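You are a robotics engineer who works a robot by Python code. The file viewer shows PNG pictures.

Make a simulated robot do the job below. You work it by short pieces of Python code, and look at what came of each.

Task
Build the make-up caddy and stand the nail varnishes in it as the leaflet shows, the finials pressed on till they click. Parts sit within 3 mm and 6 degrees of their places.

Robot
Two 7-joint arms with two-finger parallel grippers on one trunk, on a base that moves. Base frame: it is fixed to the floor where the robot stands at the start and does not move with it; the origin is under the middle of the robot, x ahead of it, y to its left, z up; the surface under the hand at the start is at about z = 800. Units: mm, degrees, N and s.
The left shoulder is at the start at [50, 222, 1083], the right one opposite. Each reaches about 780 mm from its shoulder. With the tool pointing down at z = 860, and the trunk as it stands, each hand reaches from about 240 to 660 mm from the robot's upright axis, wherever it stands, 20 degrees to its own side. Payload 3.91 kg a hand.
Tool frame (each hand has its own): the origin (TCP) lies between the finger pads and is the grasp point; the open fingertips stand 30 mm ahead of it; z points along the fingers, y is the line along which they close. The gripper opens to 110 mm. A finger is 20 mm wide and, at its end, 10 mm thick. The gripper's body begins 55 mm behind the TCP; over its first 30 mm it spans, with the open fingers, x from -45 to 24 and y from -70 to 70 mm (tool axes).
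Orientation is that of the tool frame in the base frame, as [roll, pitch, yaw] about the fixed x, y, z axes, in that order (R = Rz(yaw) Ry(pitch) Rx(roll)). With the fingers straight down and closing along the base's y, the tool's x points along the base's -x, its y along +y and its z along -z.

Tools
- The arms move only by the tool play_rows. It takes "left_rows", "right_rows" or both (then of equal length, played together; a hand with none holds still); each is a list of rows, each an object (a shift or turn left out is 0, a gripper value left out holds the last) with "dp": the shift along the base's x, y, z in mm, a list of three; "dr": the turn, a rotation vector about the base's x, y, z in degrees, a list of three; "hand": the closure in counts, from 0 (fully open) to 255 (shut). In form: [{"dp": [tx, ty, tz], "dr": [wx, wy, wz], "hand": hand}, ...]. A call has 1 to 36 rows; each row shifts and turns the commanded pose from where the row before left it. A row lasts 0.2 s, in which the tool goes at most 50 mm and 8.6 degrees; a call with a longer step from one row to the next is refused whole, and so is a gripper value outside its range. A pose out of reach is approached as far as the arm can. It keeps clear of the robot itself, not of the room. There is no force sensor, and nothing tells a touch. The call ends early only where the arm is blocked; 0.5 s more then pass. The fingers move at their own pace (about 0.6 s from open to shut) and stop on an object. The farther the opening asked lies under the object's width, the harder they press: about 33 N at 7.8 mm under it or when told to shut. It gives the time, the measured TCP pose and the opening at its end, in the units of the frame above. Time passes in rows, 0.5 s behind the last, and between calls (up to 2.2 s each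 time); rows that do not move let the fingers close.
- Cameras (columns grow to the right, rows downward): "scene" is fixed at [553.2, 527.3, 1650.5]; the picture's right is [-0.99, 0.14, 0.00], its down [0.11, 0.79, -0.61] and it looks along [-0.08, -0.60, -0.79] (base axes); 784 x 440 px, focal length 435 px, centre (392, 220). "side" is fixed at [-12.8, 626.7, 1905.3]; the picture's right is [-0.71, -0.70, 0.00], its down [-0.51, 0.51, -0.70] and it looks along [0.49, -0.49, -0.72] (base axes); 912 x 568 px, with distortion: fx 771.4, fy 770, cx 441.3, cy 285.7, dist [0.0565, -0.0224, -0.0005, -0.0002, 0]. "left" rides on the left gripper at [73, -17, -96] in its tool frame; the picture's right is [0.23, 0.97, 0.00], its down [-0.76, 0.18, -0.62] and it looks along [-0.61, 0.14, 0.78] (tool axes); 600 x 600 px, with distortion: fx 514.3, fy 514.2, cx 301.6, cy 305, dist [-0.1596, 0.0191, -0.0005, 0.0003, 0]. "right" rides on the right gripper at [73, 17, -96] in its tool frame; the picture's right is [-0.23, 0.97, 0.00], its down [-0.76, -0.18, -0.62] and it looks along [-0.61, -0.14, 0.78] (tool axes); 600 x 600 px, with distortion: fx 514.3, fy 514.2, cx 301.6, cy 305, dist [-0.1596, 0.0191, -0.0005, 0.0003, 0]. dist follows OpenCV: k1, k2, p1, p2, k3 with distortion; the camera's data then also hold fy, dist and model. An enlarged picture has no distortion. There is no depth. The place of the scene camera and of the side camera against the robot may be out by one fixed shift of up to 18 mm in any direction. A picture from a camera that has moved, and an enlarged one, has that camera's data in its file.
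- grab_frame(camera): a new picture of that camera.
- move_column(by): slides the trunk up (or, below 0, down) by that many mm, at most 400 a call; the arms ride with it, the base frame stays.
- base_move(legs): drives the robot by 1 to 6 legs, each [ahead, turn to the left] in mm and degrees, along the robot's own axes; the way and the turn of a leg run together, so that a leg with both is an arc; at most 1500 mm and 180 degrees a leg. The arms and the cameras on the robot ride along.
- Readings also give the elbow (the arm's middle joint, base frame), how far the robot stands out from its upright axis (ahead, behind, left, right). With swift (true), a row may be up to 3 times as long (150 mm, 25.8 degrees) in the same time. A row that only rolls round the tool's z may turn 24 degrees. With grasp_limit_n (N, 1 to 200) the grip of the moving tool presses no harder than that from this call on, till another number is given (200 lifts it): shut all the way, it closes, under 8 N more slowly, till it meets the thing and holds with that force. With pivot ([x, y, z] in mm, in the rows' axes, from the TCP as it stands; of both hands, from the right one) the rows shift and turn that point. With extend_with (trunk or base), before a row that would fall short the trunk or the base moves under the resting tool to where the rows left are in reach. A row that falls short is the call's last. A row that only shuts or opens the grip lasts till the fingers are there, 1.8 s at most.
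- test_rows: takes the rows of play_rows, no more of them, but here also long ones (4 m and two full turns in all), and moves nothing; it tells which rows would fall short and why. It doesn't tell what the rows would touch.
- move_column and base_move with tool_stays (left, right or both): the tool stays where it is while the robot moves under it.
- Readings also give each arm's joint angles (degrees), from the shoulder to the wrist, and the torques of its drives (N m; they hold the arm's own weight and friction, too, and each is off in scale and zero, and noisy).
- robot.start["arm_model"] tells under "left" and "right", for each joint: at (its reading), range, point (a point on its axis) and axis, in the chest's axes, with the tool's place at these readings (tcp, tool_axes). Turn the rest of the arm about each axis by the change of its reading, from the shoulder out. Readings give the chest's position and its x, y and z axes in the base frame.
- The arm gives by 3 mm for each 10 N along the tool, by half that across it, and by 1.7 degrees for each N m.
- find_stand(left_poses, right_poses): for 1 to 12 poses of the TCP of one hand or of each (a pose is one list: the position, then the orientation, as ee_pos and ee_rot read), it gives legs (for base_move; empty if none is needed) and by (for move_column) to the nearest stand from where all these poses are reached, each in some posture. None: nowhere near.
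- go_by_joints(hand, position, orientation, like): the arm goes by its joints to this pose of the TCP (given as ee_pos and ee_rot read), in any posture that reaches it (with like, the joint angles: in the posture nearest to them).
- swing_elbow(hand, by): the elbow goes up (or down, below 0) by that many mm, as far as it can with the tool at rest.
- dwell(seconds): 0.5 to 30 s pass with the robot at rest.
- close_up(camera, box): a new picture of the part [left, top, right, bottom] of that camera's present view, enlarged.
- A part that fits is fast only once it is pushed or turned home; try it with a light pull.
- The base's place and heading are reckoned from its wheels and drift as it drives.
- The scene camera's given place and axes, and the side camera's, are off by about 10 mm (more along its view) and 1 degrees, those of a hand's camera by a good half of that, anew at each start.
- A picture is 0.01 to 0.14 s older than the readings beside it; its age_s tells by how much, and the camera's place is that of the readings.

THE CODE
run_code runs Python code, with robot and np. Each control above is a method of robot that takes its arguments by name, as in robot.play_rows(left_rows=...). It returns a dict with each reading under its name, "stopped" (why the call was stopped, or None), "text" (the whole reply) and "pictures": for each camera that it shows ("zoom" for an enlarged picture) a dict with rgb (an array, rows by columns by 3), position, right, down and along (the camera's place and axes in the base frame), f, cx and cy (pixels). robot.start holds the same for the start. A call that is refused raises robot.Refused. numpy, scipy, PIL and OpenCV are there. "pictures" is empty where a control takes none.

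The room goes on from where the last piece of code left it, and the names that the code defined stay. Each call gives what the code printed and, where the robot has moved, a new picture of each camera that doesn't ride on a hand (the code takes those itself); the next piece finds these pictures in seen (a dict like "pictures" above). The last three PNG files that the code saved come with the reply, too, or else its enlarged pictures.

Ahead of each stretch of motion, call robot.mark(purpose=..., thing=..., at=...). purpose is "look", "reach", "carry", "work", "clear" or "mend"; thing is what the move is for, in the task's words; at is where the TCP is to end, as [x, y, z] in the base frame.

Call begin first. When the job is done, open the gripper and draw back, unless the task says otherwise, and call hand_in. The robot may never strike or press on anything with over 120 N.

Request:
begin()

```text
The code runs in /workdir/runs/start0.
t: 0.0
left_ee_pos: [445.9, 213.2, 1131.5]
left_ee_rot: [-179.9, 0.0, -180.0]
left_width: 110.2
left_joint angles: [116.5, 39.9, -83.0, 84.1, -70.6, 115.2, -130.1]
left_joint torques: [12.87, -2.16, 3.64, -0.69, -0.12, 0.12, 0.06]
left_elbow: [260.5, 398.3, 1192.2]
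right_ee_pos: [385.3, -121.9, 1108.2]
right_ee_rot: [179.9, 0.0, 179.9]
right_width: 109.9
right_joint angles: [112.6, 33.3, -76.8, 99.0, -65.8, 111.1, -107.4]
right_joint torques: [10.99, -1.41, 6.52, -3.43, -0.12, -0.03, 0.2]
right_elbow: [289.3, -369.5, 1188.7]
trunk travel left (down, up): [-325.0, 157.0]
robot x, y, heading: [1.0, -0.9, 0.1]
stands out: [493.0, 293.0, 464.0, 435.0]
chest position: [0.6, -0.3, 1083.7]
chest axes: [[1.0, 0.0, 0.0], [0.0, 1.0, 0.0], [0.0, 0.0, 1.0]]
at 0 s; pictures: scene, side
```

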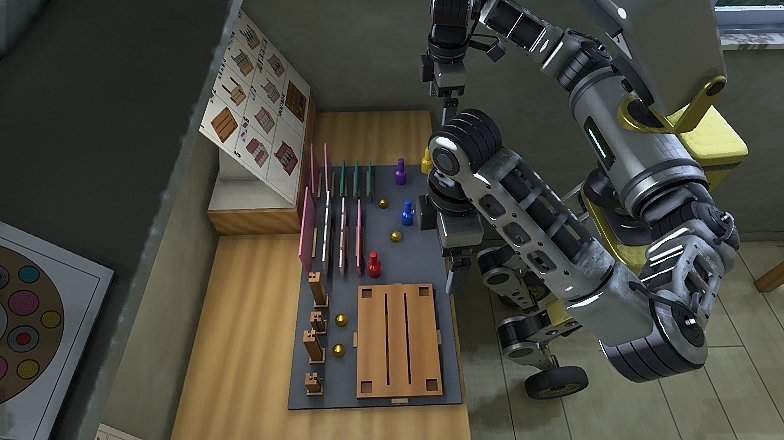

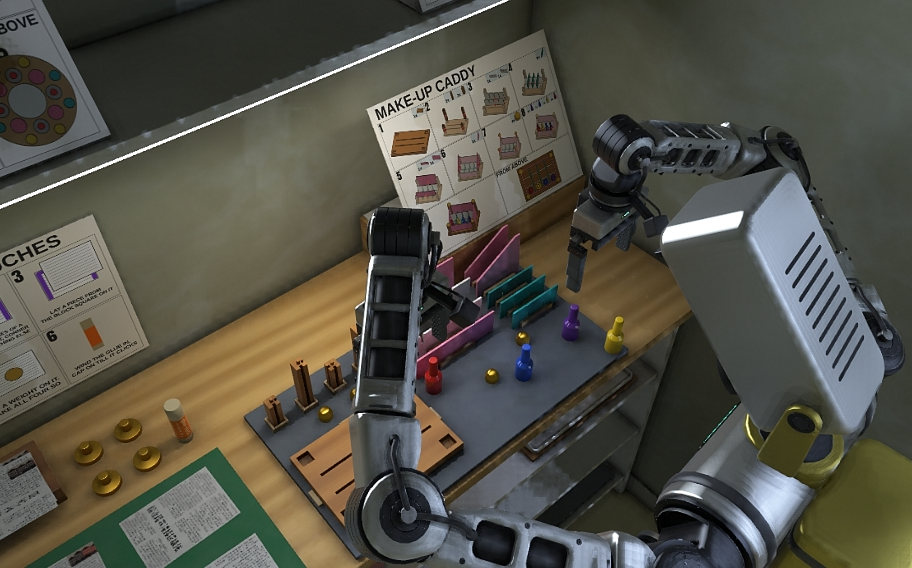

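```python
import json
print(robot.start.keys())
print(robot.start['arm_model'])
for c,p in robot.start['pictures'].items():
    print(c,{k:v for k,v in p.items() if k!='rgb'})
r=robot.close_up(camera='side',box=[360,20,600,260])
r=robot.close_up(camera='scene',box=[190,0,330,210])
```

```text
dict_keys(['stopped', 'text', 't', 'left_ee_pos', 'left_ee_rot', 'left_width', 'left_joint angles', 'left_joint torques', 'left_elbow', 'right_ee_pos', 'right_ee_rot', 'right_width', 'right_joint angles', 'right_joint torques', 'right_elbow', 'trunk travel left (down, up)', 'robot x, y, heading', 'stands out', 'chest position', 'chest axes', 'pictures', 'arm_model'])
{'left': {'at': [116.5, 39.89, -83.02, 84.11, -70.63, 115.16, -130.08], 'range': [[-66.0, 170.0], [-23.0, 147.0], [-147.0, 147.0], [2.0, 144.0], [-164.0, 164.0], [-115.0, 115.0], [-172.0, 172.0]], 'point': [[50.0, 157.8, 0.0], [50.0, 222.2, 0.0], [111.3, 279.5, 30.6], [264.6, 397.9, 109.7], [331.0, 348.5, 155.0], [445.2, 213.0, 238.4], [445.3, 213.0, 183.4]], 'axis': [[0.0, -1.0, 0.0], [-0.4462, 0.0, 0.8949], [-0.6866, -0.6414, -0.3424], [0.5127, -0.0932, -0.8535], [-0.5832, 0.6917, -0.4259], [0.7645, 0.6446, 0.0001], [-0.0006, 0.0005, 1.0]], 'slides': [False, False, False, False, False, False, False], 'tcp': [445.3, 212.9, 48.4], 'tool_axes': [[-1.0, -0.0011, -0.0006], [-0.0011, 1.0, -0.0005], [0.0006, -0.0005, -1.0]]}, 'right': {'at': [112.58, 33.31, -76.79, 98.99, -65.82, 111.11, -107.39], 'range': [[-66.0, 170.0], [-23.0, 147.0], [-147.0, 147.0], [2.0, 144.0], [-164.0, 164.0], [-115.0, 115.0], [-172.0, 172.0]], 'point': [[50.0, -157.8, 0.0], [50.0, -222.2, 0.0], [118.9, -271.3, 28.6], [287.8, -369.4, 103.8], [330.1, -295.7, 144.7], [385.0, -121.5, 215.4], [385.0, -121.5, 160.4]], 'axis': [[0.0, -1.0, 0.0], [0.384,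 0.0, -0.9233], [0.7717, -0.5491, 0.3209], [-0.4897, -0.191, 0.8507], [0.2803, 0.8894, 0.3611], [-0.9538, 0.3006, 0.0], [0.0003, 0.0009, -1.0]], 'slides': [False, False, False, False, False, False, False], 'tcp': [385.1, -121.4, 25.4], 'tool_axes': [[-1.0, 0.0018, -0.0003], [0.0018, 1.0, 0.0009], [0.0003, 0.0009, -1.0]]}}
scene {'position': array([ 553.2,  527.3, 1650.5]), 'right': array([-0.9908,  0.135 ,  0.    ]), 'down': array([ 0.1072,  0.787 , -0.6076]), 'along': array([-0.082 , -0.602 , -0.7942]), 'f': 435.1, 'cx': 392.0, 'cy': 220.0, 'age_s': 0.101}
right {'position': array([ 312.3, -104.6, 1204.2]), 'right': array([ 2.300e-01,  9.731e-01, -3.000e-04]), 'down': array([ 0.7616, -0.1798,  0.6226]), 'along': array([ 0.6058, -0.1434, -0.7826]), 'f': 514.3, 'cx': 301.6, 'cy': 305.0, 'fy': 514.2, 'dist': array([-0.1596,  0.0191, -0.0005,  0.0003,  0.    ]), 'model': 'radial', 'age_s': 0.035}
left {'position': array([ 371.8,  194.7, 1226.2]), 'right': array([-2.275e-01,  9.738e-01, -1.000e-04]), 'down': array([0.7612, 0.1779, 0.6236]), 'along': array([ 0.6073,  0.1418, -0.7817]), 'f': 514.3, 'cx': 301.6, 'cy': 305.0, 'fy': 514.2, 'dist': array([-0.1596,  0.0191, -0.0005,  0.0003,  0.    ]), 'model': 'radial', 'age_s': 0.045}
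side {'position': array([ -12.8,  626.7, 1905.3]), 'right': array([-0.7116, -0.7026,  0.    ]), 'down': array([-0.5051,  0.5115, -0.6952]), 'along': array([ 0.4885, -0.4947, -0.7188]), 'f': 771.4, 'cx': 441.3, 'cy': 285.7, 'fy': 770.0, 'dist': array([ 0.0565, -0.0224, -0.0005, -0.0002,  0.    ]), 'model': 'radial', 'age_s': 0.045}
at 0 s; pictures: 002_zoom.png, 003_zoom.png
```

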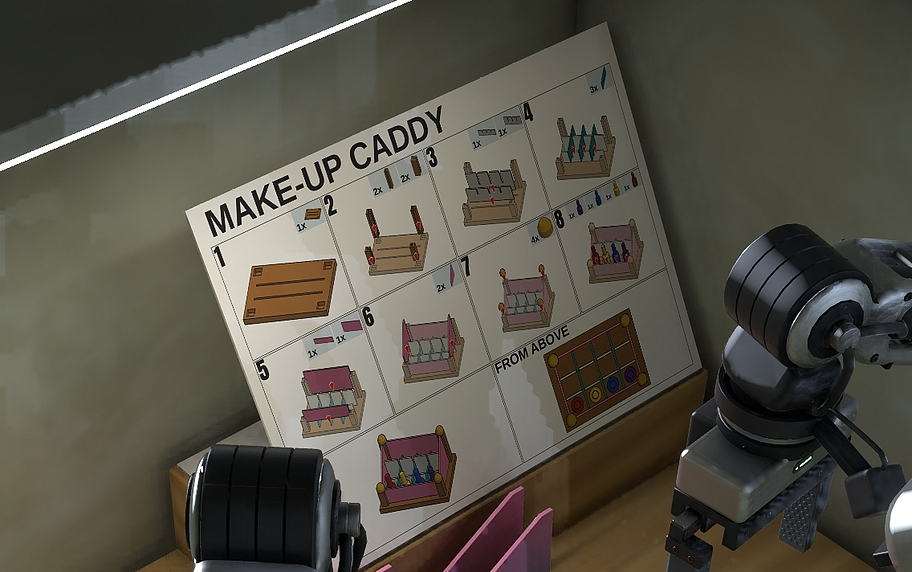

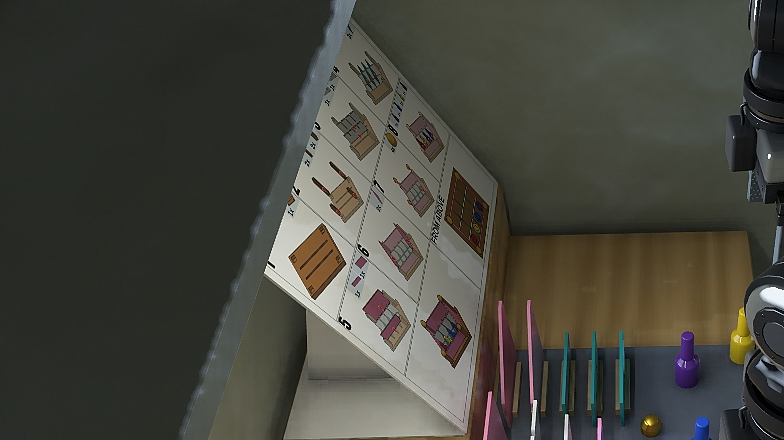

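```python
from PIL import Image
import cv2
def save(p,name): Image.fromarray(p['rgb']).save(name)
L=robot.grab_frame(camera='left')['pictures']['left']; save(L,'L.png')
R=robot.grab_frame(camera='right')['pictures']['right']; save(R,'R.png')
```

```text
at 0 s; pictures: L.png, R.png
```

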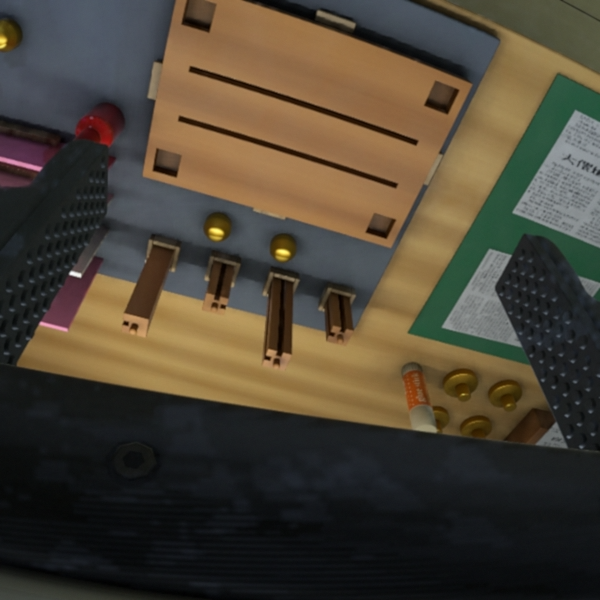

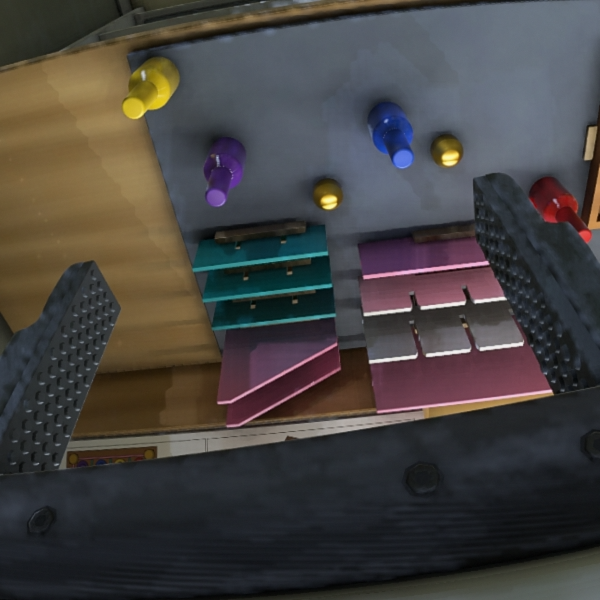

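```python
def zoom(cam,box,name=None):
    p=robot.close_up(camera=cam,box=list(box))['pictures']['zoom']
    if name: save(p,name)
    return p
z1=zoom('side',[400,80,500,160],'z1.png')
z2=zoom('side',[465,40,565,130],'z2.png')
z3=zoom('side',[400,135,500,215],'z3.png')
```

```text
at 0 s; pictures: z1.png, z2.png, z3.png
```

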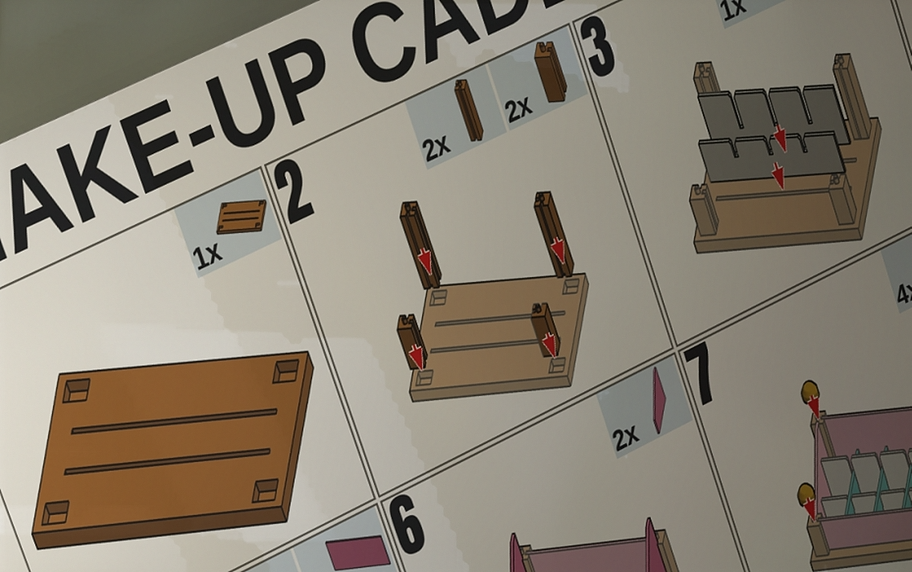

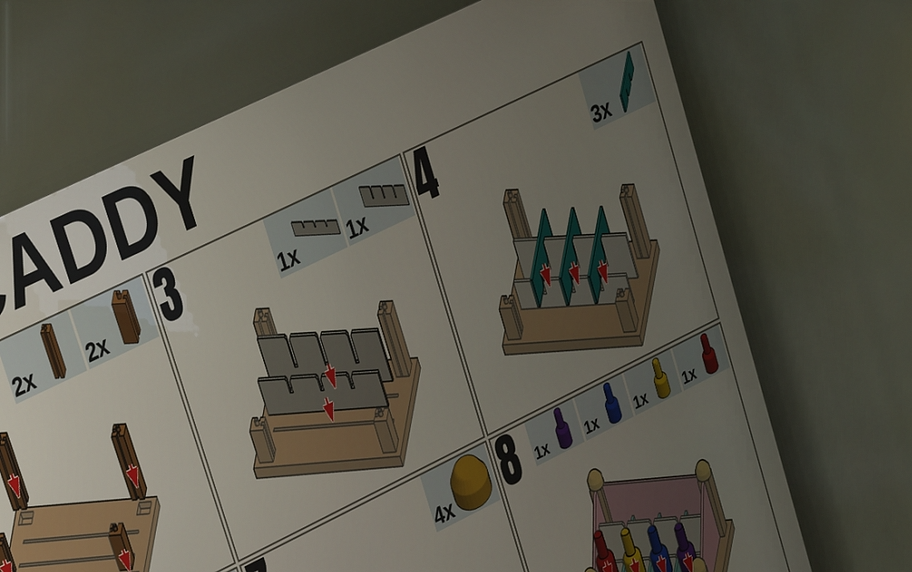

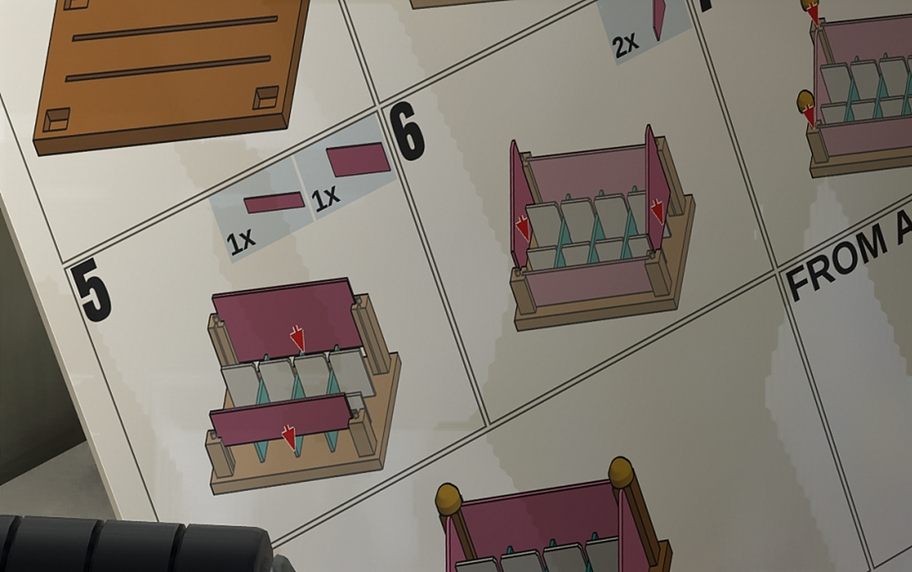

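```python
z1=zoom('side',[485,90,575,165],'z1.png')
z2=zoom('side',[500,140,580,210],'z2.png')
z3=zoom('side',[430,185,500,245],'z3.png')
```

```text
at 0 s; pictures: z1.png, z2.png, z3.png
```

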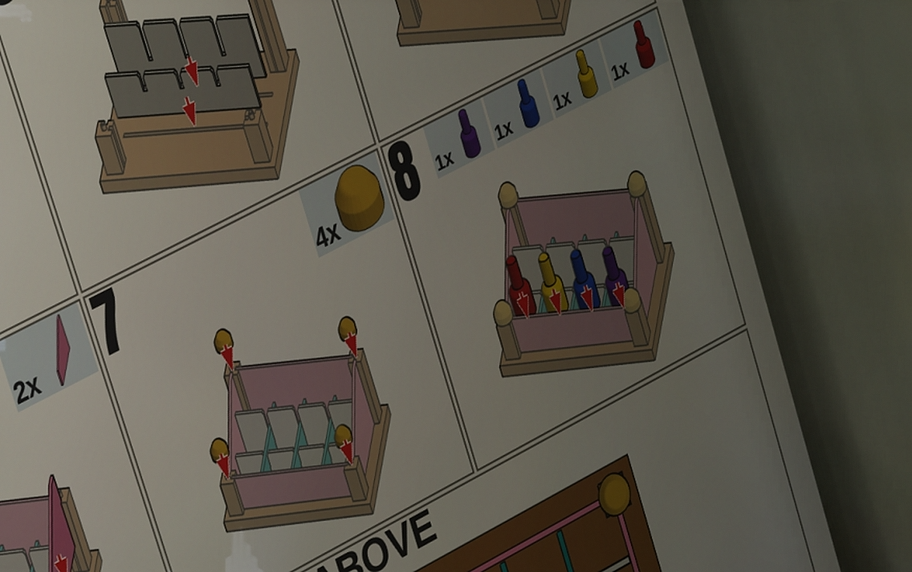

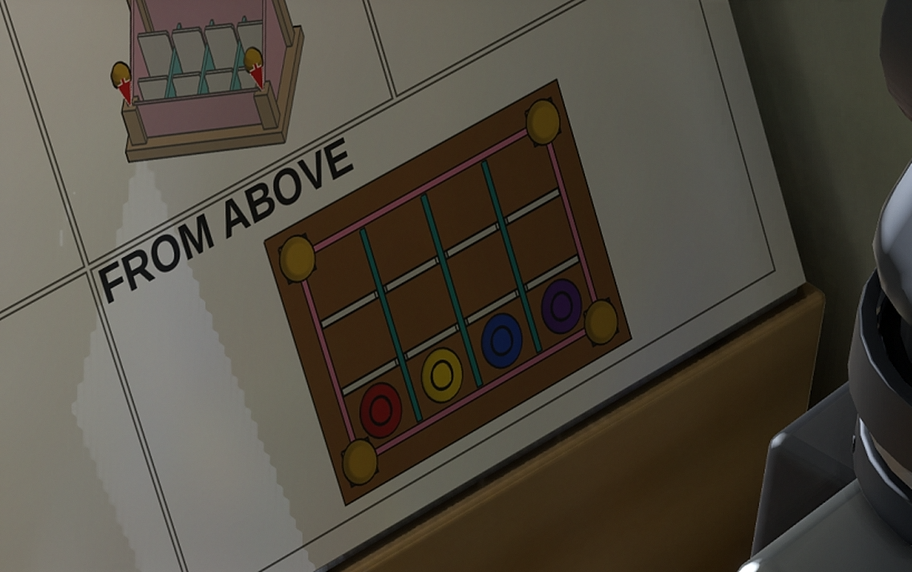

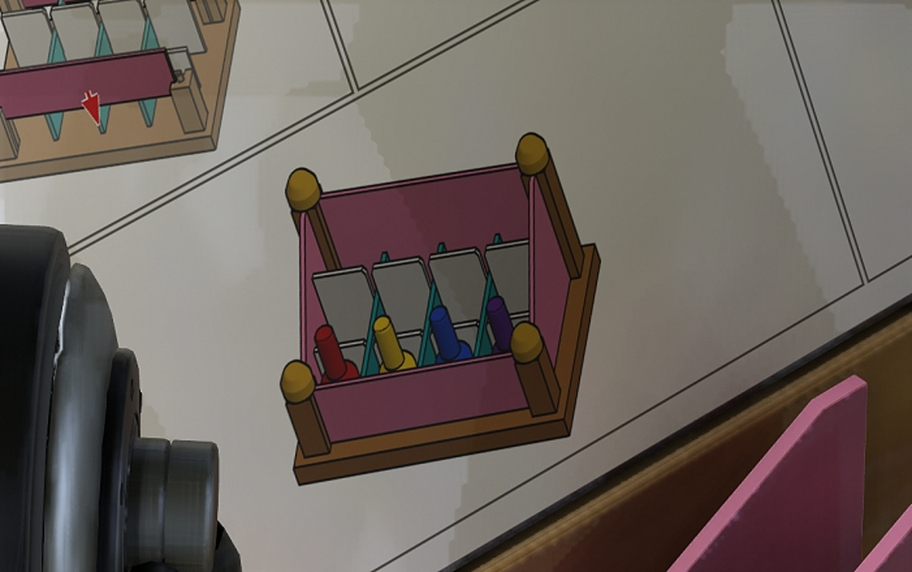

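```python
z1=zoom('scene',[285,260,385,410],'z1.png')
z2=zoom('scene',[285,135,445,285],'z2.png')
z3=zoom('left',[110,200,370,390],'z3.png')
```

```text
at 0 s; pictures: z1.png, z2.png, z3.png
```

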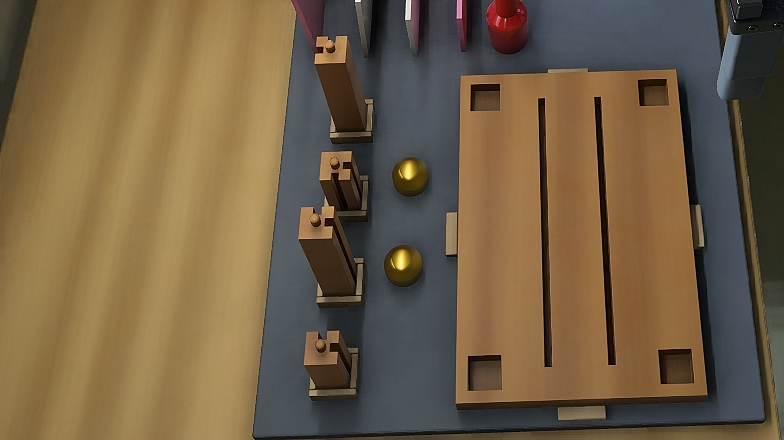

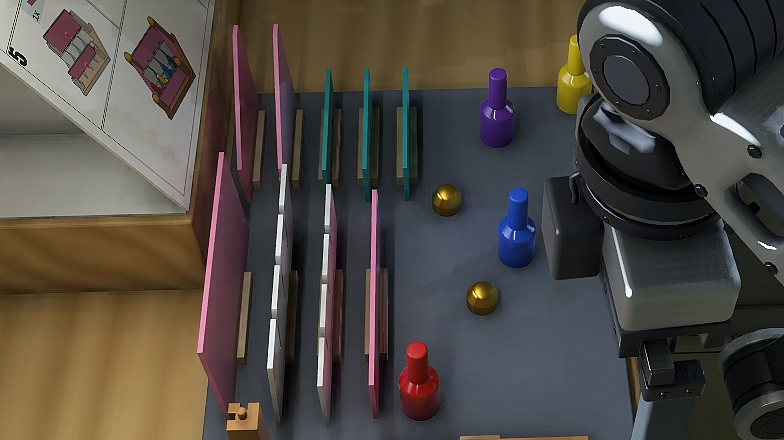

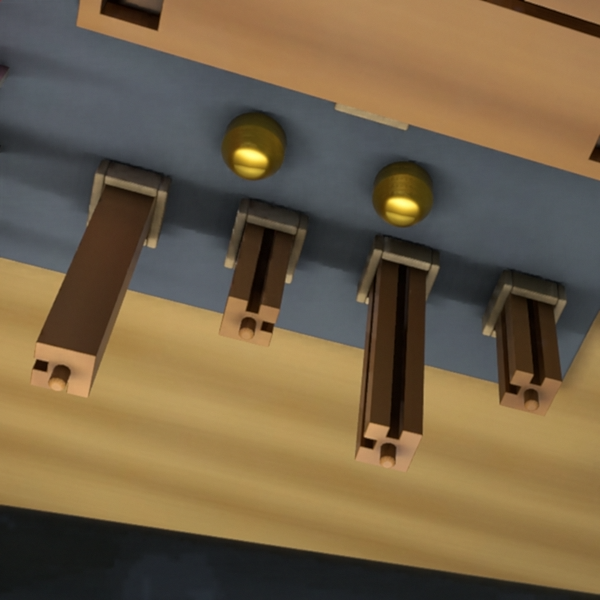

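```python
z1=zoom('scene',[280,265,350,345],'z1.png')
z2=zoom('scene',[280,325,350,400],'z2.png')
z3=zoom('side',[250,330,380,445],'z3.png')
```

```text
at 0 s; pictures: z1.png, z2.png, z3.png
```

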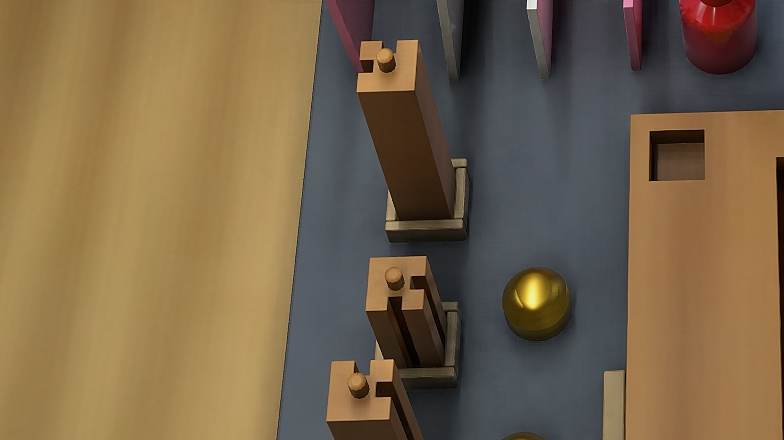

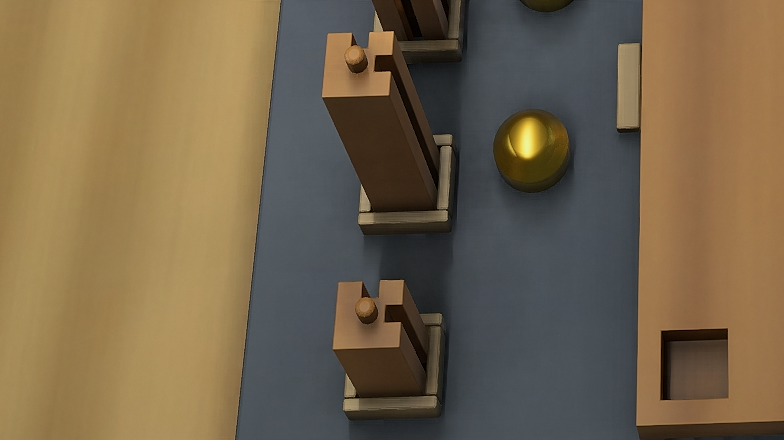

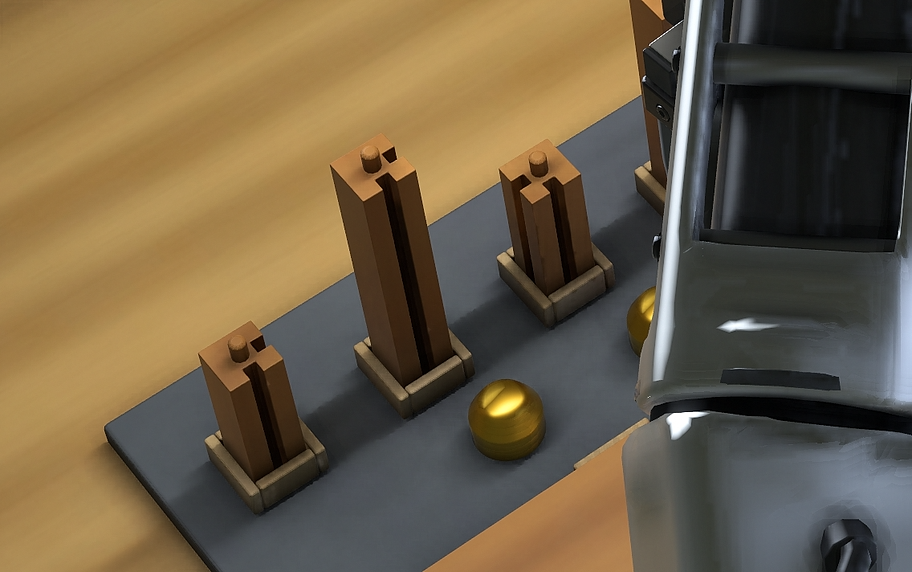

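```python
z1=zoom('right',[180,210,400,430],'z1.png')
z2=zoom('right',[345,205,565,425],'z2.png')
z3=zoom('side',[410,215,590,395],'z3.png')
```

```text
at 0 s; pictures: z1.png, z2.png, z3.png
```

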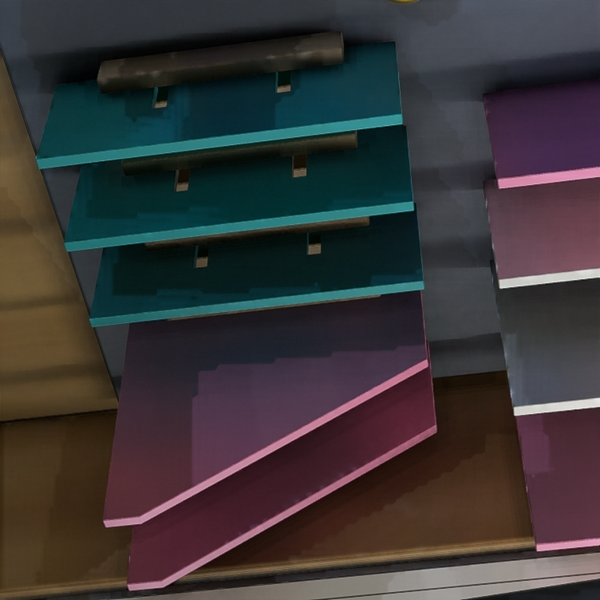

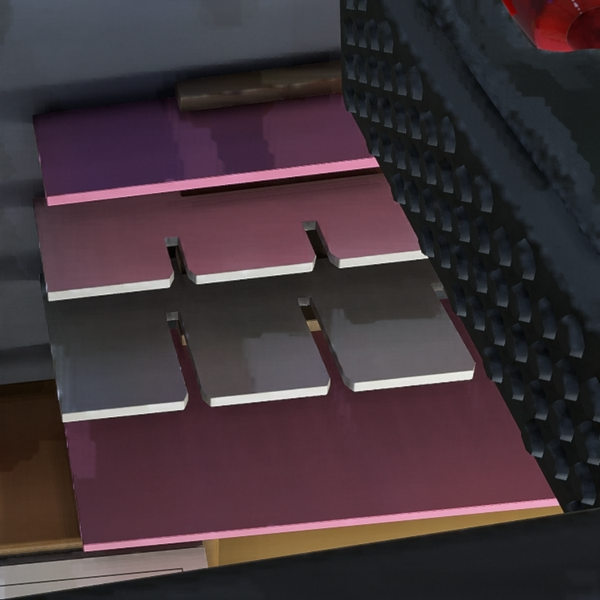

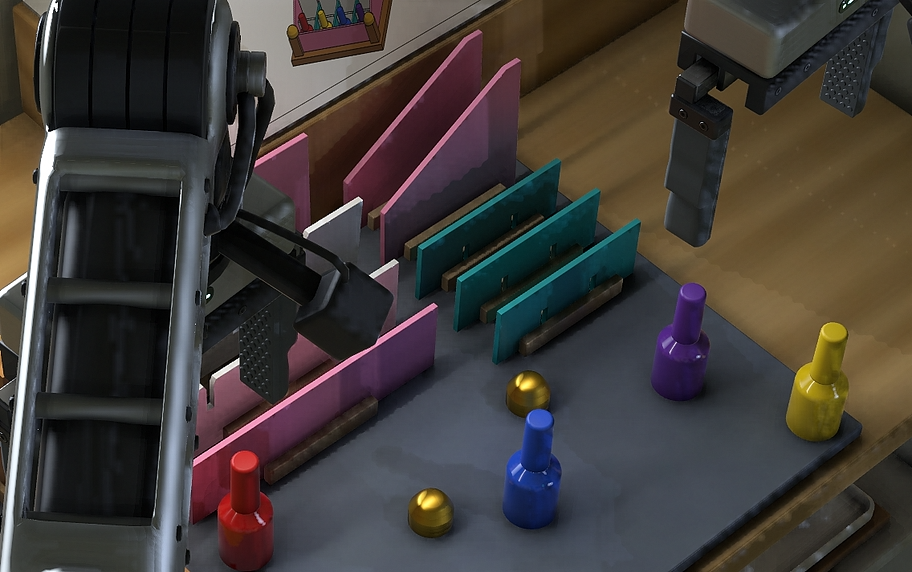

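```python
from scipy.spatial.transform import Rotation as Rot
from scipy.optimize import least_squares
np.set_printoptions(precision=2,suppress=True,linewidth=150)
def camR(p): return np.array([p['right'],p['down'],p['along']],float)
def ortho(M):
    u,s,vt=np.linalg.svd(M); return u@vt
def Kof(p): return np.array([[p['f'],0,p['cx']],[0,p.get('fy',p['f']),p['cy']],[0,0,1.]])
def distof(p): return np.array(p.get('dist',np.zeros(5)),float)
def proj(p,X):
    X=np.atleast_2d(np.array(X,float)); Xc=(X-p['position'])@ortho(camR(p)).T
    uv,_=cv2.projectPoints(Xc,np.zeros(3),np.zeros(3),Kof(p),distof(p)); return uv[:,0]
def ray(p,uv):
    n=cv2.undistortPointsIter(np.array([[uv]],float),Kof(p),distof(p),None,None,(3,50,1e-9))[0,0]
    d=ortho(camR(p)).T@np.array([n[0],n[1],1]); return np.array(p['position'],float),d/np.linalg.norm(d)
def onz(p,uv,z):
    o,d=ray(p,uv); return o+d*(z-o[2])/d[2]
def tri(obs):
    A=np.zeros((3,3));b=np.zeros(3)
    for p,uv in obs:
        o,d=ray(p,uv);M=np.eye(3)-np.outer(d,d);A+=M;b+=M@o
    X=np.linalg.solve(A,b)
    return X,[np.linalg.norm(np.cross(X-ray(p,uv)[0],ray(p,uv)[1])) for p,uv in obs]
S0=robot.start['pictures']['scene'];D0=robot.start['pictures']['side']
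zs=zoom('scene',[345,275,455,410],'z1.png'); zl=zoom('left',[130,0,480,260],'z2.png'); zd=zoom('side',[270,380,480,568],'z3.png')
for z in (zs,zl,zd): print({k:v for k,v in z.items() if k!='rgb'},z['rgb'].shape)
```

```text
{'position': array([ 553.2,  527.3, 1650.5]), 'right': array([-0.99,  0.14,  0.  ]), 'down': array([ 0.11,  0.79, -0.61]), 'along': array([-0.08, -0.6 , -0.79]), 'f': 1418.0, 'cx': 365.9, 'cy': -179.3, 'age_s': 0.101} (440, 784, 3)
{'position': array([ 371.8,  194.7, 1226.2]), 'right': array([-0.23,  0.97, -0.  ]), 'down': array([0.76, 0.18, 0.62]), 'along': array([ 0.61,  0.14, -0.78]), 'f': 809.4, 'cx': 294.1, 'cy': 554.3, 'age_s': 0.045} (600, 600, 3)
{'position': array([ -12.8,  626.7, 1905.3]), 'right': array([-0.71, -0.7 ,  0.  ]), 'down': array([-0.51,  0.51, -0.7 ]), 'along': array([ 0.49, -0.49, -0.72]), 'f': 2360.9, 'cx': 658.0, 'cy': -288.3, 'age_s': 0.045} (572, 912, 3)
at 0 s; pictures: z1.png, z2.png, z3.png
```

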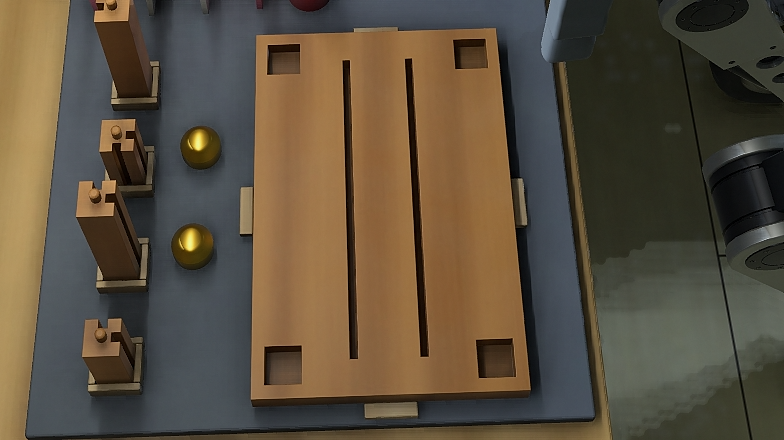

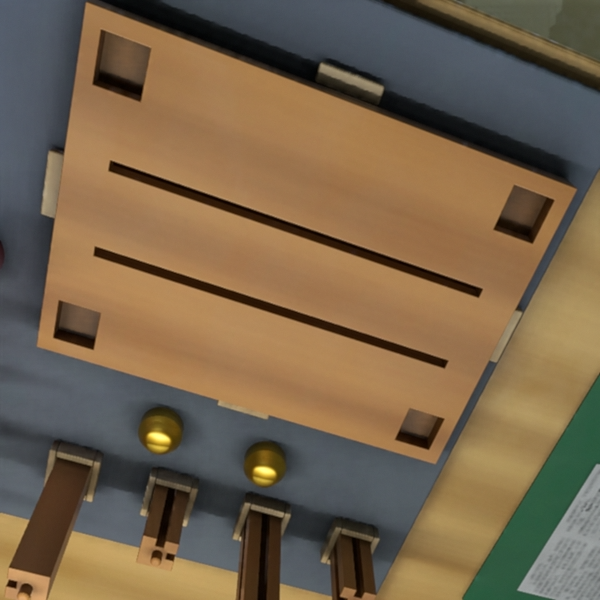

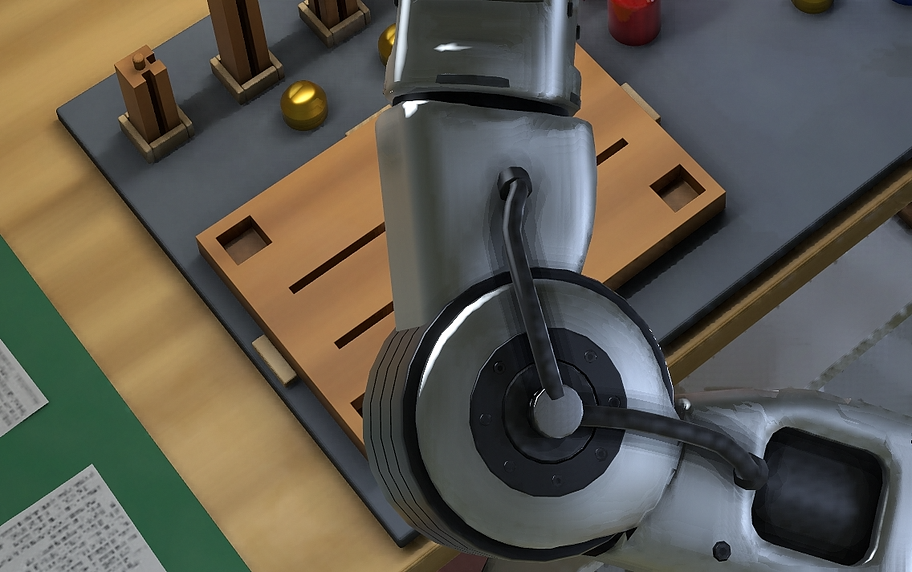

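```python
print(tri([(zs,(256,35)),(zl,(38,346))]))
print(tri([(zs,(496,28)),(zl,(87,1)),(zd,(725,192))]))
print(tri([(zs,(251,399)),(zl,(436,463)),(zd,(197,237))]))
print(tri([(zs,(530,390)),(zl,(577,189))]))
for z in (810,820,830):
    print(z,[onz(zl,u,z) for u in [(38,346),(87,1),(436,463),(577,189)]])
    print(z,[onz(zs,u,z) for u in [(256,35),(496,28),(251,399),(530,390)]])
    print(z,[onz(zd,u,z) for u in [(725,192),(197,237)]])
print(tri([(S0,(400.5,160)),(D0,(574,305)),(R,(217,196))]))
print(tri([(S0,(409,201)),(D0,(527,345)),(R,(402,158))]))
print(tri([(S0,(373,254)),(D0,(433,359)),(L,(101,150))]))
print(tri([(S0,(396,236)),(D0,(492,375)),(R,(447,151))]))
print(tri([(S0,(326,145)),(D0,(518,233)),(R,(218,402))]))
print(tri([(S0,(312,145)),(D0,(506,224)),(R,(226,426))]))
```

```text
(array([557.53, 107.67, 878.7 ]), [np.float64(10.362354536781247), np.float64(10.362354536781307)])
(array([416.45, 132.58, 894.71]), [np.float64(10.530579992808578), np.float64(4.854326421653986), np.float64(10.822581682256848)])
(array([586.79, 322.16, 867.38]), [np.float64(13.954593650643623), np.float64(10.89683457557388), np.float64(19.264871584758446)])
(array([435.55, 326.4 , 874.06]), [np.float64(3.067488716195902), np.float64(3.0674887161957276)])
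810 [array([585.33, 101.01, 810.  ]), array([421.81, 115.81, 810.  ]), array([607.01, 337.55, 810.  ]), array([443.92, 352.01, 810.  ])]
810 [array([563.62,  59.13, 810.  ]), array([403.53,  75.59, 810.  ]), array([587.07, 291.76, 810.  ]), array([428.82, 308.35, 810.  ])]
810 [array([452.59, 103.94, 810.  ]), array([633.01, 321.13, 810.  ])]
820 [array([580.2 , 103.26, 820.  ]), array([420.61, 117.71, 820.  ]), array([601.36, 334.11, 820.  ]), array([442.18, 348.23, 820.  ])]
820 [array([563.49,  64.7 , 820.  ]), array([405.31,  80.96, 820.  ]), array([586.67, 294.57, 820.  ]), array([430.3 , 310.95, 820.  ])]
820 [array([448.35, 108.72, 820.  ]), array([627.11, 323.92, 820.  ])]
830 [array([575.07, 105.51, 830.  ]), array([419.41, 119.6 , 830.  ]), array([595.71, 330.68, 830.  ]), array([440.45, 344.45, 830.  ])]
830 [array([563.37,  70.27, 830.  ]), array([407.09,  86.33, 830.  ]), array([586.27, 297.37, 830.  ]), array([431.78, 313.56, 830.  ])]
830 [array([444.1 , 113.49, 830.  ]), array([621.22, 326.71, 830.  ])]
(array([ 440.64, -177.13,  936.35]), [np.float64(6.218701716918905), np.float64(15.928965334765795), np.float64(11.248185501897058)])
(array([444.78, -65.37, 921.47]), [np.float64(11.294728975677847), np.float64(19.240570260956435), np.float64(10.631986047238788)])
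(array([519.79,  95.53, 956.89]), [np.float64(17.78675457510277), np.float64(8.23766096243463), np.float64(21.865606828942393)])
(array([478.62, -24.38, 849.35]), [np.float64(12.948028015480562), np.float64(20.977614569711434), np.float64(10.58265107439854)])
(array([ 612.02, -236.85,  945.13]), [np.float64(11.301099102297627), np.float64(22.071272493245765), np.float64(15.280927205092967)])
(array([ 645.32, -242.28,  943.08]), [np.float64(12.429307384470691), np.float64(22.607349284686318), np.float64(15.365182730771352)])
at 0 s; pictures: none, as the robot has not moved
```

```python
z1=zoom('scene',[400,170,700,420],'z1.png')
z2=zoom('side',[480,270,780,568],'z2.png')
z3=zoom('scene',[400,0,560,170],'z3.png')
for nm,p,u,z in [('wheel L front',S0,(557,381),80),('wheel R front',S0,(497,280),80),('table edge',S0,(470,430),800),('table edge',S0,(431,112),800),('table far',S0,(318,112),800)]:
    print(nm,onz(p,u,z))
```

```text
wheel L front [-91.13 127.18  80.  ]
wheel R front [   5.25 -297.14   80.  ]
table edge [390.61 372.45 800.  ]
table edge [ 292.22 -510.69  800.  ]
table far [ 632.36 -557.03  800.  ]
at 0 s; pictures: z1.png, z2.png, z3.png
```

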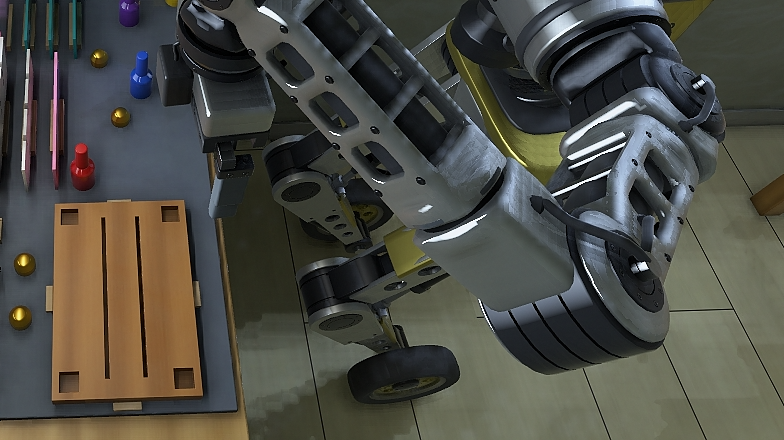

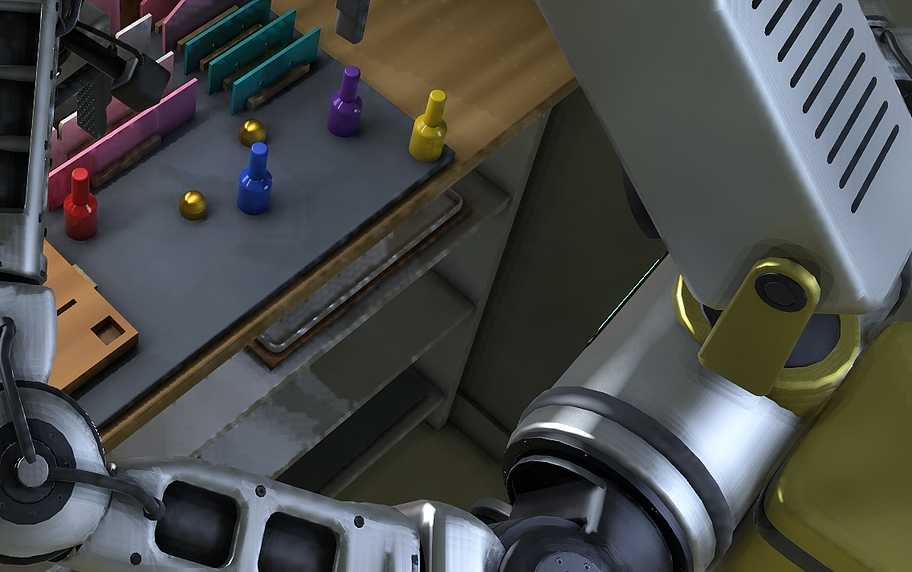

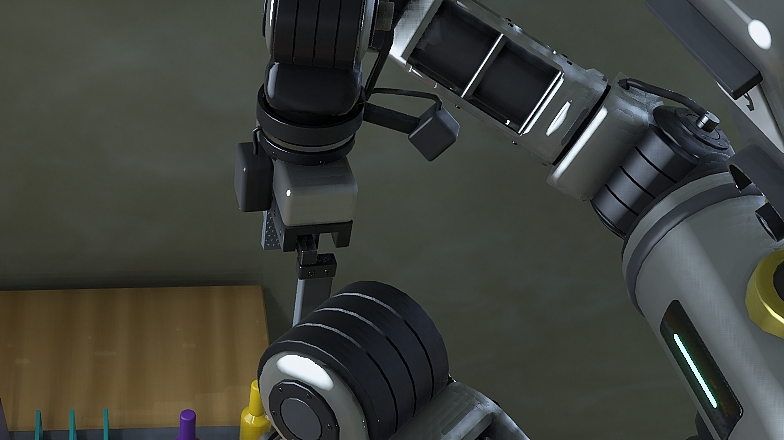

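```python
zA=zoom('scene',[285,260,385,410]);zB=zoom('left',[110,200,370,390]);zC=zoom('side',[250,330,380,445]);zE=zoom('side',[410,215,590,395]);zF=zoom('right',[180,210,400,430]);zG=zoom('scene',[285,135,445,285])
zf1=zoom('scene',[410,225,500,300]);zf2=zoom('side',[540,205,660,300]);zf3=zoom('side',[420,265,510,335])
def overlay(p,pts,name,r=4,col=(0,255,0),segs=None,scale=1):
    im=np.ascontiguousarray(p['rgb']).copy()
    if scale!=1: im=cv2.resize(im,None,fx=scale,fy=scale,interpolation=cv2.INTER_CUBIC)
    f=lambda u: (np.clip((u+0.5)*scale-0.5,-1e5,1e5)*16).astype(int)
    if pts is not None and len(pts):
        for u in proj(p,pts): cv2.circle(im,tuple(int(a) for a in f(u)),r*16,col,1,cv2.LINE_AA,4)
    for s in (segs or []):
        us=proj(p,np.linspace(s[0],s[1],6))
        for a,b in zip(us[:-1],us[1:]): cv2.line(im,tuple(int(v) for v in f(a)),tuple(int(v) for v in f(b)),col,1,cv2.LINE_AA,4)
    Image.fromarray(im).save(name)
def toolT(r,h):
    return np.array(r[h+'_ee_pos'],float),Rot.from_euler('xyz',r[h+'_ee_rot'],degrees=True).as_matrix()
def tips(r,h):
    t,Rm=toolT(r,h);w=r[h+'_width']/2
    return np.array([t+Rm@np.array([x,s*(w+d),30]) for s in(1,-1) for x in(-10,10) for d in (0,10)])
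T=np.vstack([tips(robot.start,'left'),tips(robot.start,'right')])
overlay(zf1,T,'z1.png');overlay(zf2,T,'z2.png');overlay(zf3,T,'z3.png')
```

```text
at 0 s; pictures: z1.png, z2.png, z3.png
```

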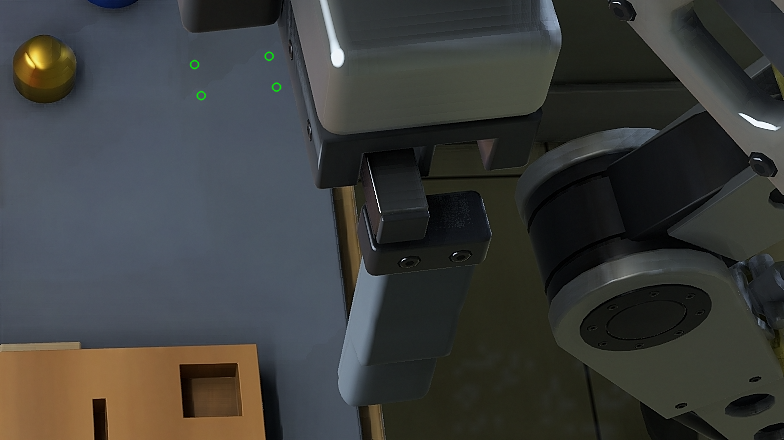

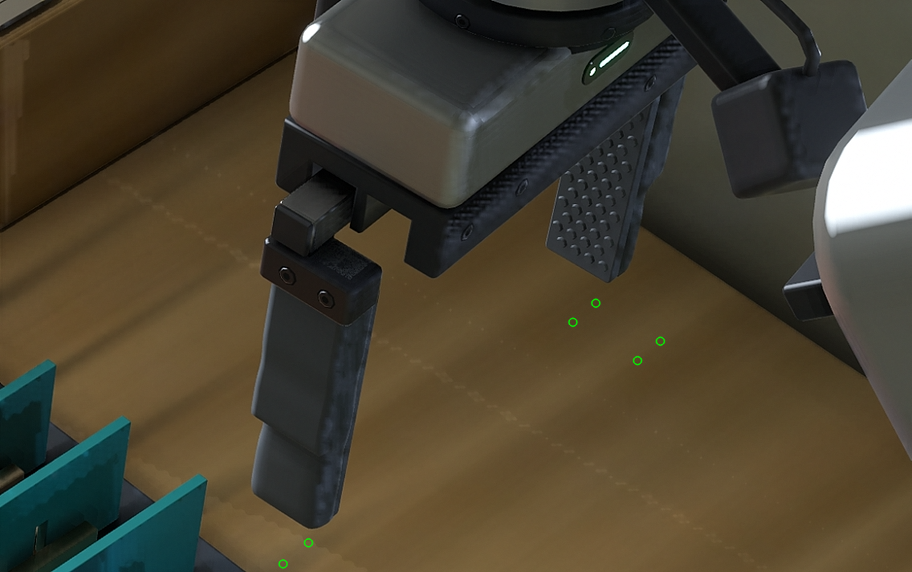

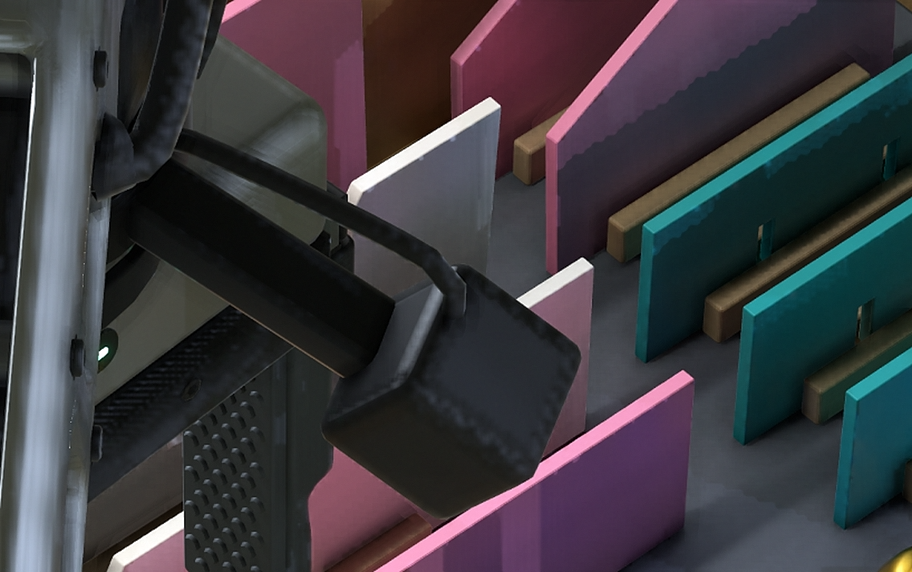

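```python
r=robot.grab_frame(camera='left'); print(r['text']); print({k:v for k,v in r['pictures']['left'].items() if k!='rgb'}); print(r.keys())
OBS=[] # (cam, pic, uv, name, sigma px)
def add(cam,p,d,s=1.5):
    q={k:v for k,v in p.items() if k!='rgb'}
    for n,uv in d.items(): OBS.append((cam,q,np.array(uv,float),n,s))
add('scene',zA,dict(pl_pm=(461,75),pl_mm=(677,70),pl_pp=(456,404),pl_mp=(708,395),P1=(330,44),P2=(334,161),P3=(315,217),P4=(320,343),mat_pp=(253,435)))
add('left',zl,dict(pl_mm=(87,1),pl_mp=(577,189),pl_pp=(436,463),pl_pm=(38,346)))
add('side',zd,dict(pl_pp=(197,237),pl_mm=(725,192)))
add('left',zB,dict(P1=(58,381),P2=(247,330),P3=(388,459),P4=(531,403)),2)
add('side',zC,dict(P4=(237,342),P3=(370,152),P2=(538,157),mat_pp=(104,427)),2)
add('side',zE,dict(red=(245,459),blue=(539,416),purple=(692,290),yellow=(834,329),t1p=(497,311),t1m=(638,221),t2p=(457,279),t2m=(597,190),t3p=(417,245),t3m=(558,161),s1m=(519,60),s1p=(382,216),s2m=(480,31),s2p=(344,181)),2)
add('right',zF,dict(t1m=(38,163),t1p=(402,120),t2m=(66,247),t2p=(413,206),t3m=(91,323),t3p=(423,286),s1m=(104,523),s1p=(427,365),s2m=(128,586),s2p=(436,429)),2)
add('scene',zG,dict(t1m=(405,68),t2m=(367,68),t3m=(328,69),s1m=(275,25),s2m=(236,26),purple=(498,74),blue=(519,195),red=(417,350)),2)
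add('right',R,dict(yellow=(134,107),purple=(217,197),blue=(402,158)),1)
add('side',zf2,dict(rf_a=(545,245),rf_b=(608,283)),5)
add('scene',zf1,dict(lf_a=(385,402)),8)
tR,RR=toolT(robot.start,'right');tL,RL=toolT(robot.start,'left')
FIX=dict(rf_a=tR+RR@[-10,-55,30],rf_b=tR+RR@[10,-55,30],lf_a=tL+RL@[0,65,29])
CAMS=['scene','side','left','right']
def corr(cam,p,c):
    q=dict(p);M=ortho(camR(p))
    q['position']=np.array(p['position'])+M.T@c[:3]
    M2=Rot.from_rotvec(np.radians(c[3:6])).as_matrix()@M
    q['right'],q['down'],q['along']=M2
    return q
CAL={c:np.zeros(6) for c in CAMS}
def C(cam,p): return corr(cam,p,CAL[cam])
def ba(extra=None,verbose=True):
    names=sorted({o[3] for o in OBS}-set(FIX))
    X0=[]
    for n in names:
        ob=[(C(o[0],o[1]),o[2]) for o in OBS if o[3]==n]
        X0.append(tri(ob)[0] if len(ob)>1 else onz(*ob[0],830))
    x0=np.r_[np.concatenate([CAL[c] for c in CAMS]),np.ravel(X0)]
    groups={}
    for o in OBS: groups.setdefault(id(o[1]),[]).append(o)
    def res(x):
        cal={c:x[6*i:6*i+6] for i,c in enumerate(CAMS)}
        P=dict(FIX);P.update(zip(names,x[24:].reshape(-1,3)))
        r=[]
        for g in groups.values():
            q=corr(g[0][0],g[0][1],cal[g[0][0]])
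            u=proj(q,[P[o[3]] for o in g])
            r.append(((u-np.array([o[2] for o in g]))/np.array([[o[4]] for o in g])).ravel())
        for c in CAMS:
            s=(12,0.8) if c in('scene','side') else (4,0.5)
            r.append(cal[c][:3]/s[0]);r.append(cal[c][3:]/s[1])
        if extra: r.append(np.array(extra(P)))
        return np.concatenate(r)
    s=least_squares(res,x0,loss='soft_l1',f_scale=2)
    for i,c in enumerate(CAMS): CAL[c]=s.x[6*i:6*i+6]
    P=dict(zip(names,s.x[24:].reshape(-1,3)))
    if verbose:
        print('rms',np.sqrt(np.mean(s.fun**2)));print(CAL)
        for n in names: print(n,P[n])
    return P,s
def ex(P):
    z=[P[k][2] for k in('pl_pm','pl_mm','pl_pp','pl_mp')]
    r=list((np.array(z)-np.mean(z))/0.2)
    z=[P[k][2] for k in('red','blue','purple','yellow')];r+=list((np.array(z)-np.mean(z))/0.3)
    z=[P[k][2] for k in('t1p','t1m','t2p','t2m','t3p','t3m')];r+=list((np.array(z)-np.mean(z))/0.3)
    r+=[(P['P1'][2]-P['P3'][2])/.3,(P['P2'][2]-P['P4'][2])/.3]
    return r
P,s=ba(ex)
```

```text
taken
{'position': array([ 371.8,  194.7, 1226.2]), 'right': array([-0.23,  0.97, -0.  ]), 'down': array([0.76, 0.18, 0.62]), 'along': array([ 0.61,  0.14, -0.78]), 'f': 514.3, 'cx': 301.6, 'cy': 305.0, 'fy': 514.2, 'dist': array([-0.16,  0.02, -0.  ,  0.  ,  0.  ]), 'model': 'radial', 'age_s': 0.045}
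dict_keys(['stopped', 'text', 'taken', 'pictures'])
rms 0.42111796785099165
{'scene': array([-8.61, 12.14, -9.25,  1.17,  0.5 ,  0.69]), 'side': array([ 6.55, 15.44, 10.85,  0.15, -0.16, -0.09]), 'left': array([-1.39,  0.82,  7.09,  0.13,  0.22,  0.15]), 'right': array([ 3.31,  0.34, -1.31, -0.38, -0.35, -0.51])}
P1 [661.39 124.83 927.62]
P2 [666.66 182.73 877.51]
P3 [672.01 240.74 927.65]
P4 [677.41 298.49 877.54]
blue [454.17 -63.6  885.12]
mat_pp [729.29 328.19 808.  ]
pl_mm [426.07 117.96 825.06]
pl_mp [446.84 342.43 825.07]
pl_pm [582.   103.33 825.07]
pl_pp [601.85 328.65 825.06]
purple [ 452.36 -191.19  885.16]
red [544.85  66.53 885.16]
s1m [ 631.53 -251.15  904.58]
s1p [ 638.74 -141.54  849.15]
s2m [ 664.24 -254.    904.55]
s2p [ 671.82 -144.77  849.01]
t1m [ 526.63 -242.98  848.97]
t1p [ 538.51 -129.88  848.98]
t2m [ 559.88 -246.08  848.98]
t2p [ 571.15 -132.94  848.96]
t3m [ 592.81 -249.17  848.96]
t3p [ 604.74 -136.29  848.96]
yellow [ 379.18 -222.1   885.17]
at 0 s; pictures: none, as the robot has not moved
```

```python
def rectify(p,z,cx,cy,w,h,yaw=0,res=8,name=None,grid=5):
    # top view: image up = +x', image left = +y'
    c,s_=np.cos(np.radians(yaw)),np.sin(np.radians(yaw))
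    W,H=int(w*res),int(h*res)
    b,a=np.meshgrid(-(np.arange(W)-W/2)/res,-(np.arange(H)-H/2)/res)
    X=np.stack([cx+c*a-s_*b,cy+s_*a+c*b,np.full_like(a,z)],-1).reshape(-1,3)
    u=fproj(p,X).reshape(H,W,2).astype(np.float32)
    im=cv2.remap(np.ascontiguousarray(p['rgb']),u[...,0],u[...,1],cv2.INTER_CUBIC)
    if name: Image.fromarray(im).save(name)
    return im
def fproj(p,X):
    Xc=(np.atleast_2d(np.array(X,float))-p['position'])@ortho(camR(p)).T
    x=Xc[:,0]/Xc[:,2];y=Xc[:,1]/Xc[:,2];k1,k2,p1,p2,k3=distof(p);r2=x*x+y*y;f=1+k1*r2+k2*r2*r2+k3*r2**3
    xd=x*f+2*p1*x*y+p2*(r2+2*x*x);yd=y*f+p1*(r2+2*y*y)+2*p2*x*y
    return np.stack([p['f']*xd+p['cx'],p.get('fy',p['f'])*yd+p['cy']],1)
proj=fproj
ctr=np.mean([P[k] for k in('pl_pm','pl_mm','pl_pp','pl_mp')],0);print(ctr)
v=P['pl_pp']+P['pl_mp']-P['pl_pm']-P['pl_mm'];yaw=-np.degrees(np.arctan2(v[0],v[1]));print(yaw)
za=zoom('scene',[345,335,455,405]);zb=zoom('scene',[345,275,455,345])
ia=rectify(C('scene',za),825.06,ctr[0],ctr[1],240,170,yaw,4);ib=rectify(C('scene',zb),825.06,ctr[0],ctr[1],240,170,yaw,4)
ia[:,480:]=ib[:,480:];Image.fromarray(ia).save('z1.png')
rectify(C('left',zl),825.06,ctr[0],ctr[1],240,170,yaw,4,'z2.png')
zp=zoom('scene',[280,325,350,400])
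rectify(C('scene',zp),P['P3'][2]-8,P['P3'][0],P['P3'][1],50,50,yaw,12,'z3.png');
```

```text
[514.19 223.09 825.06]
-5.160316247467464
at 0 s; pictures: z1.png, z2.png, z3.png
```

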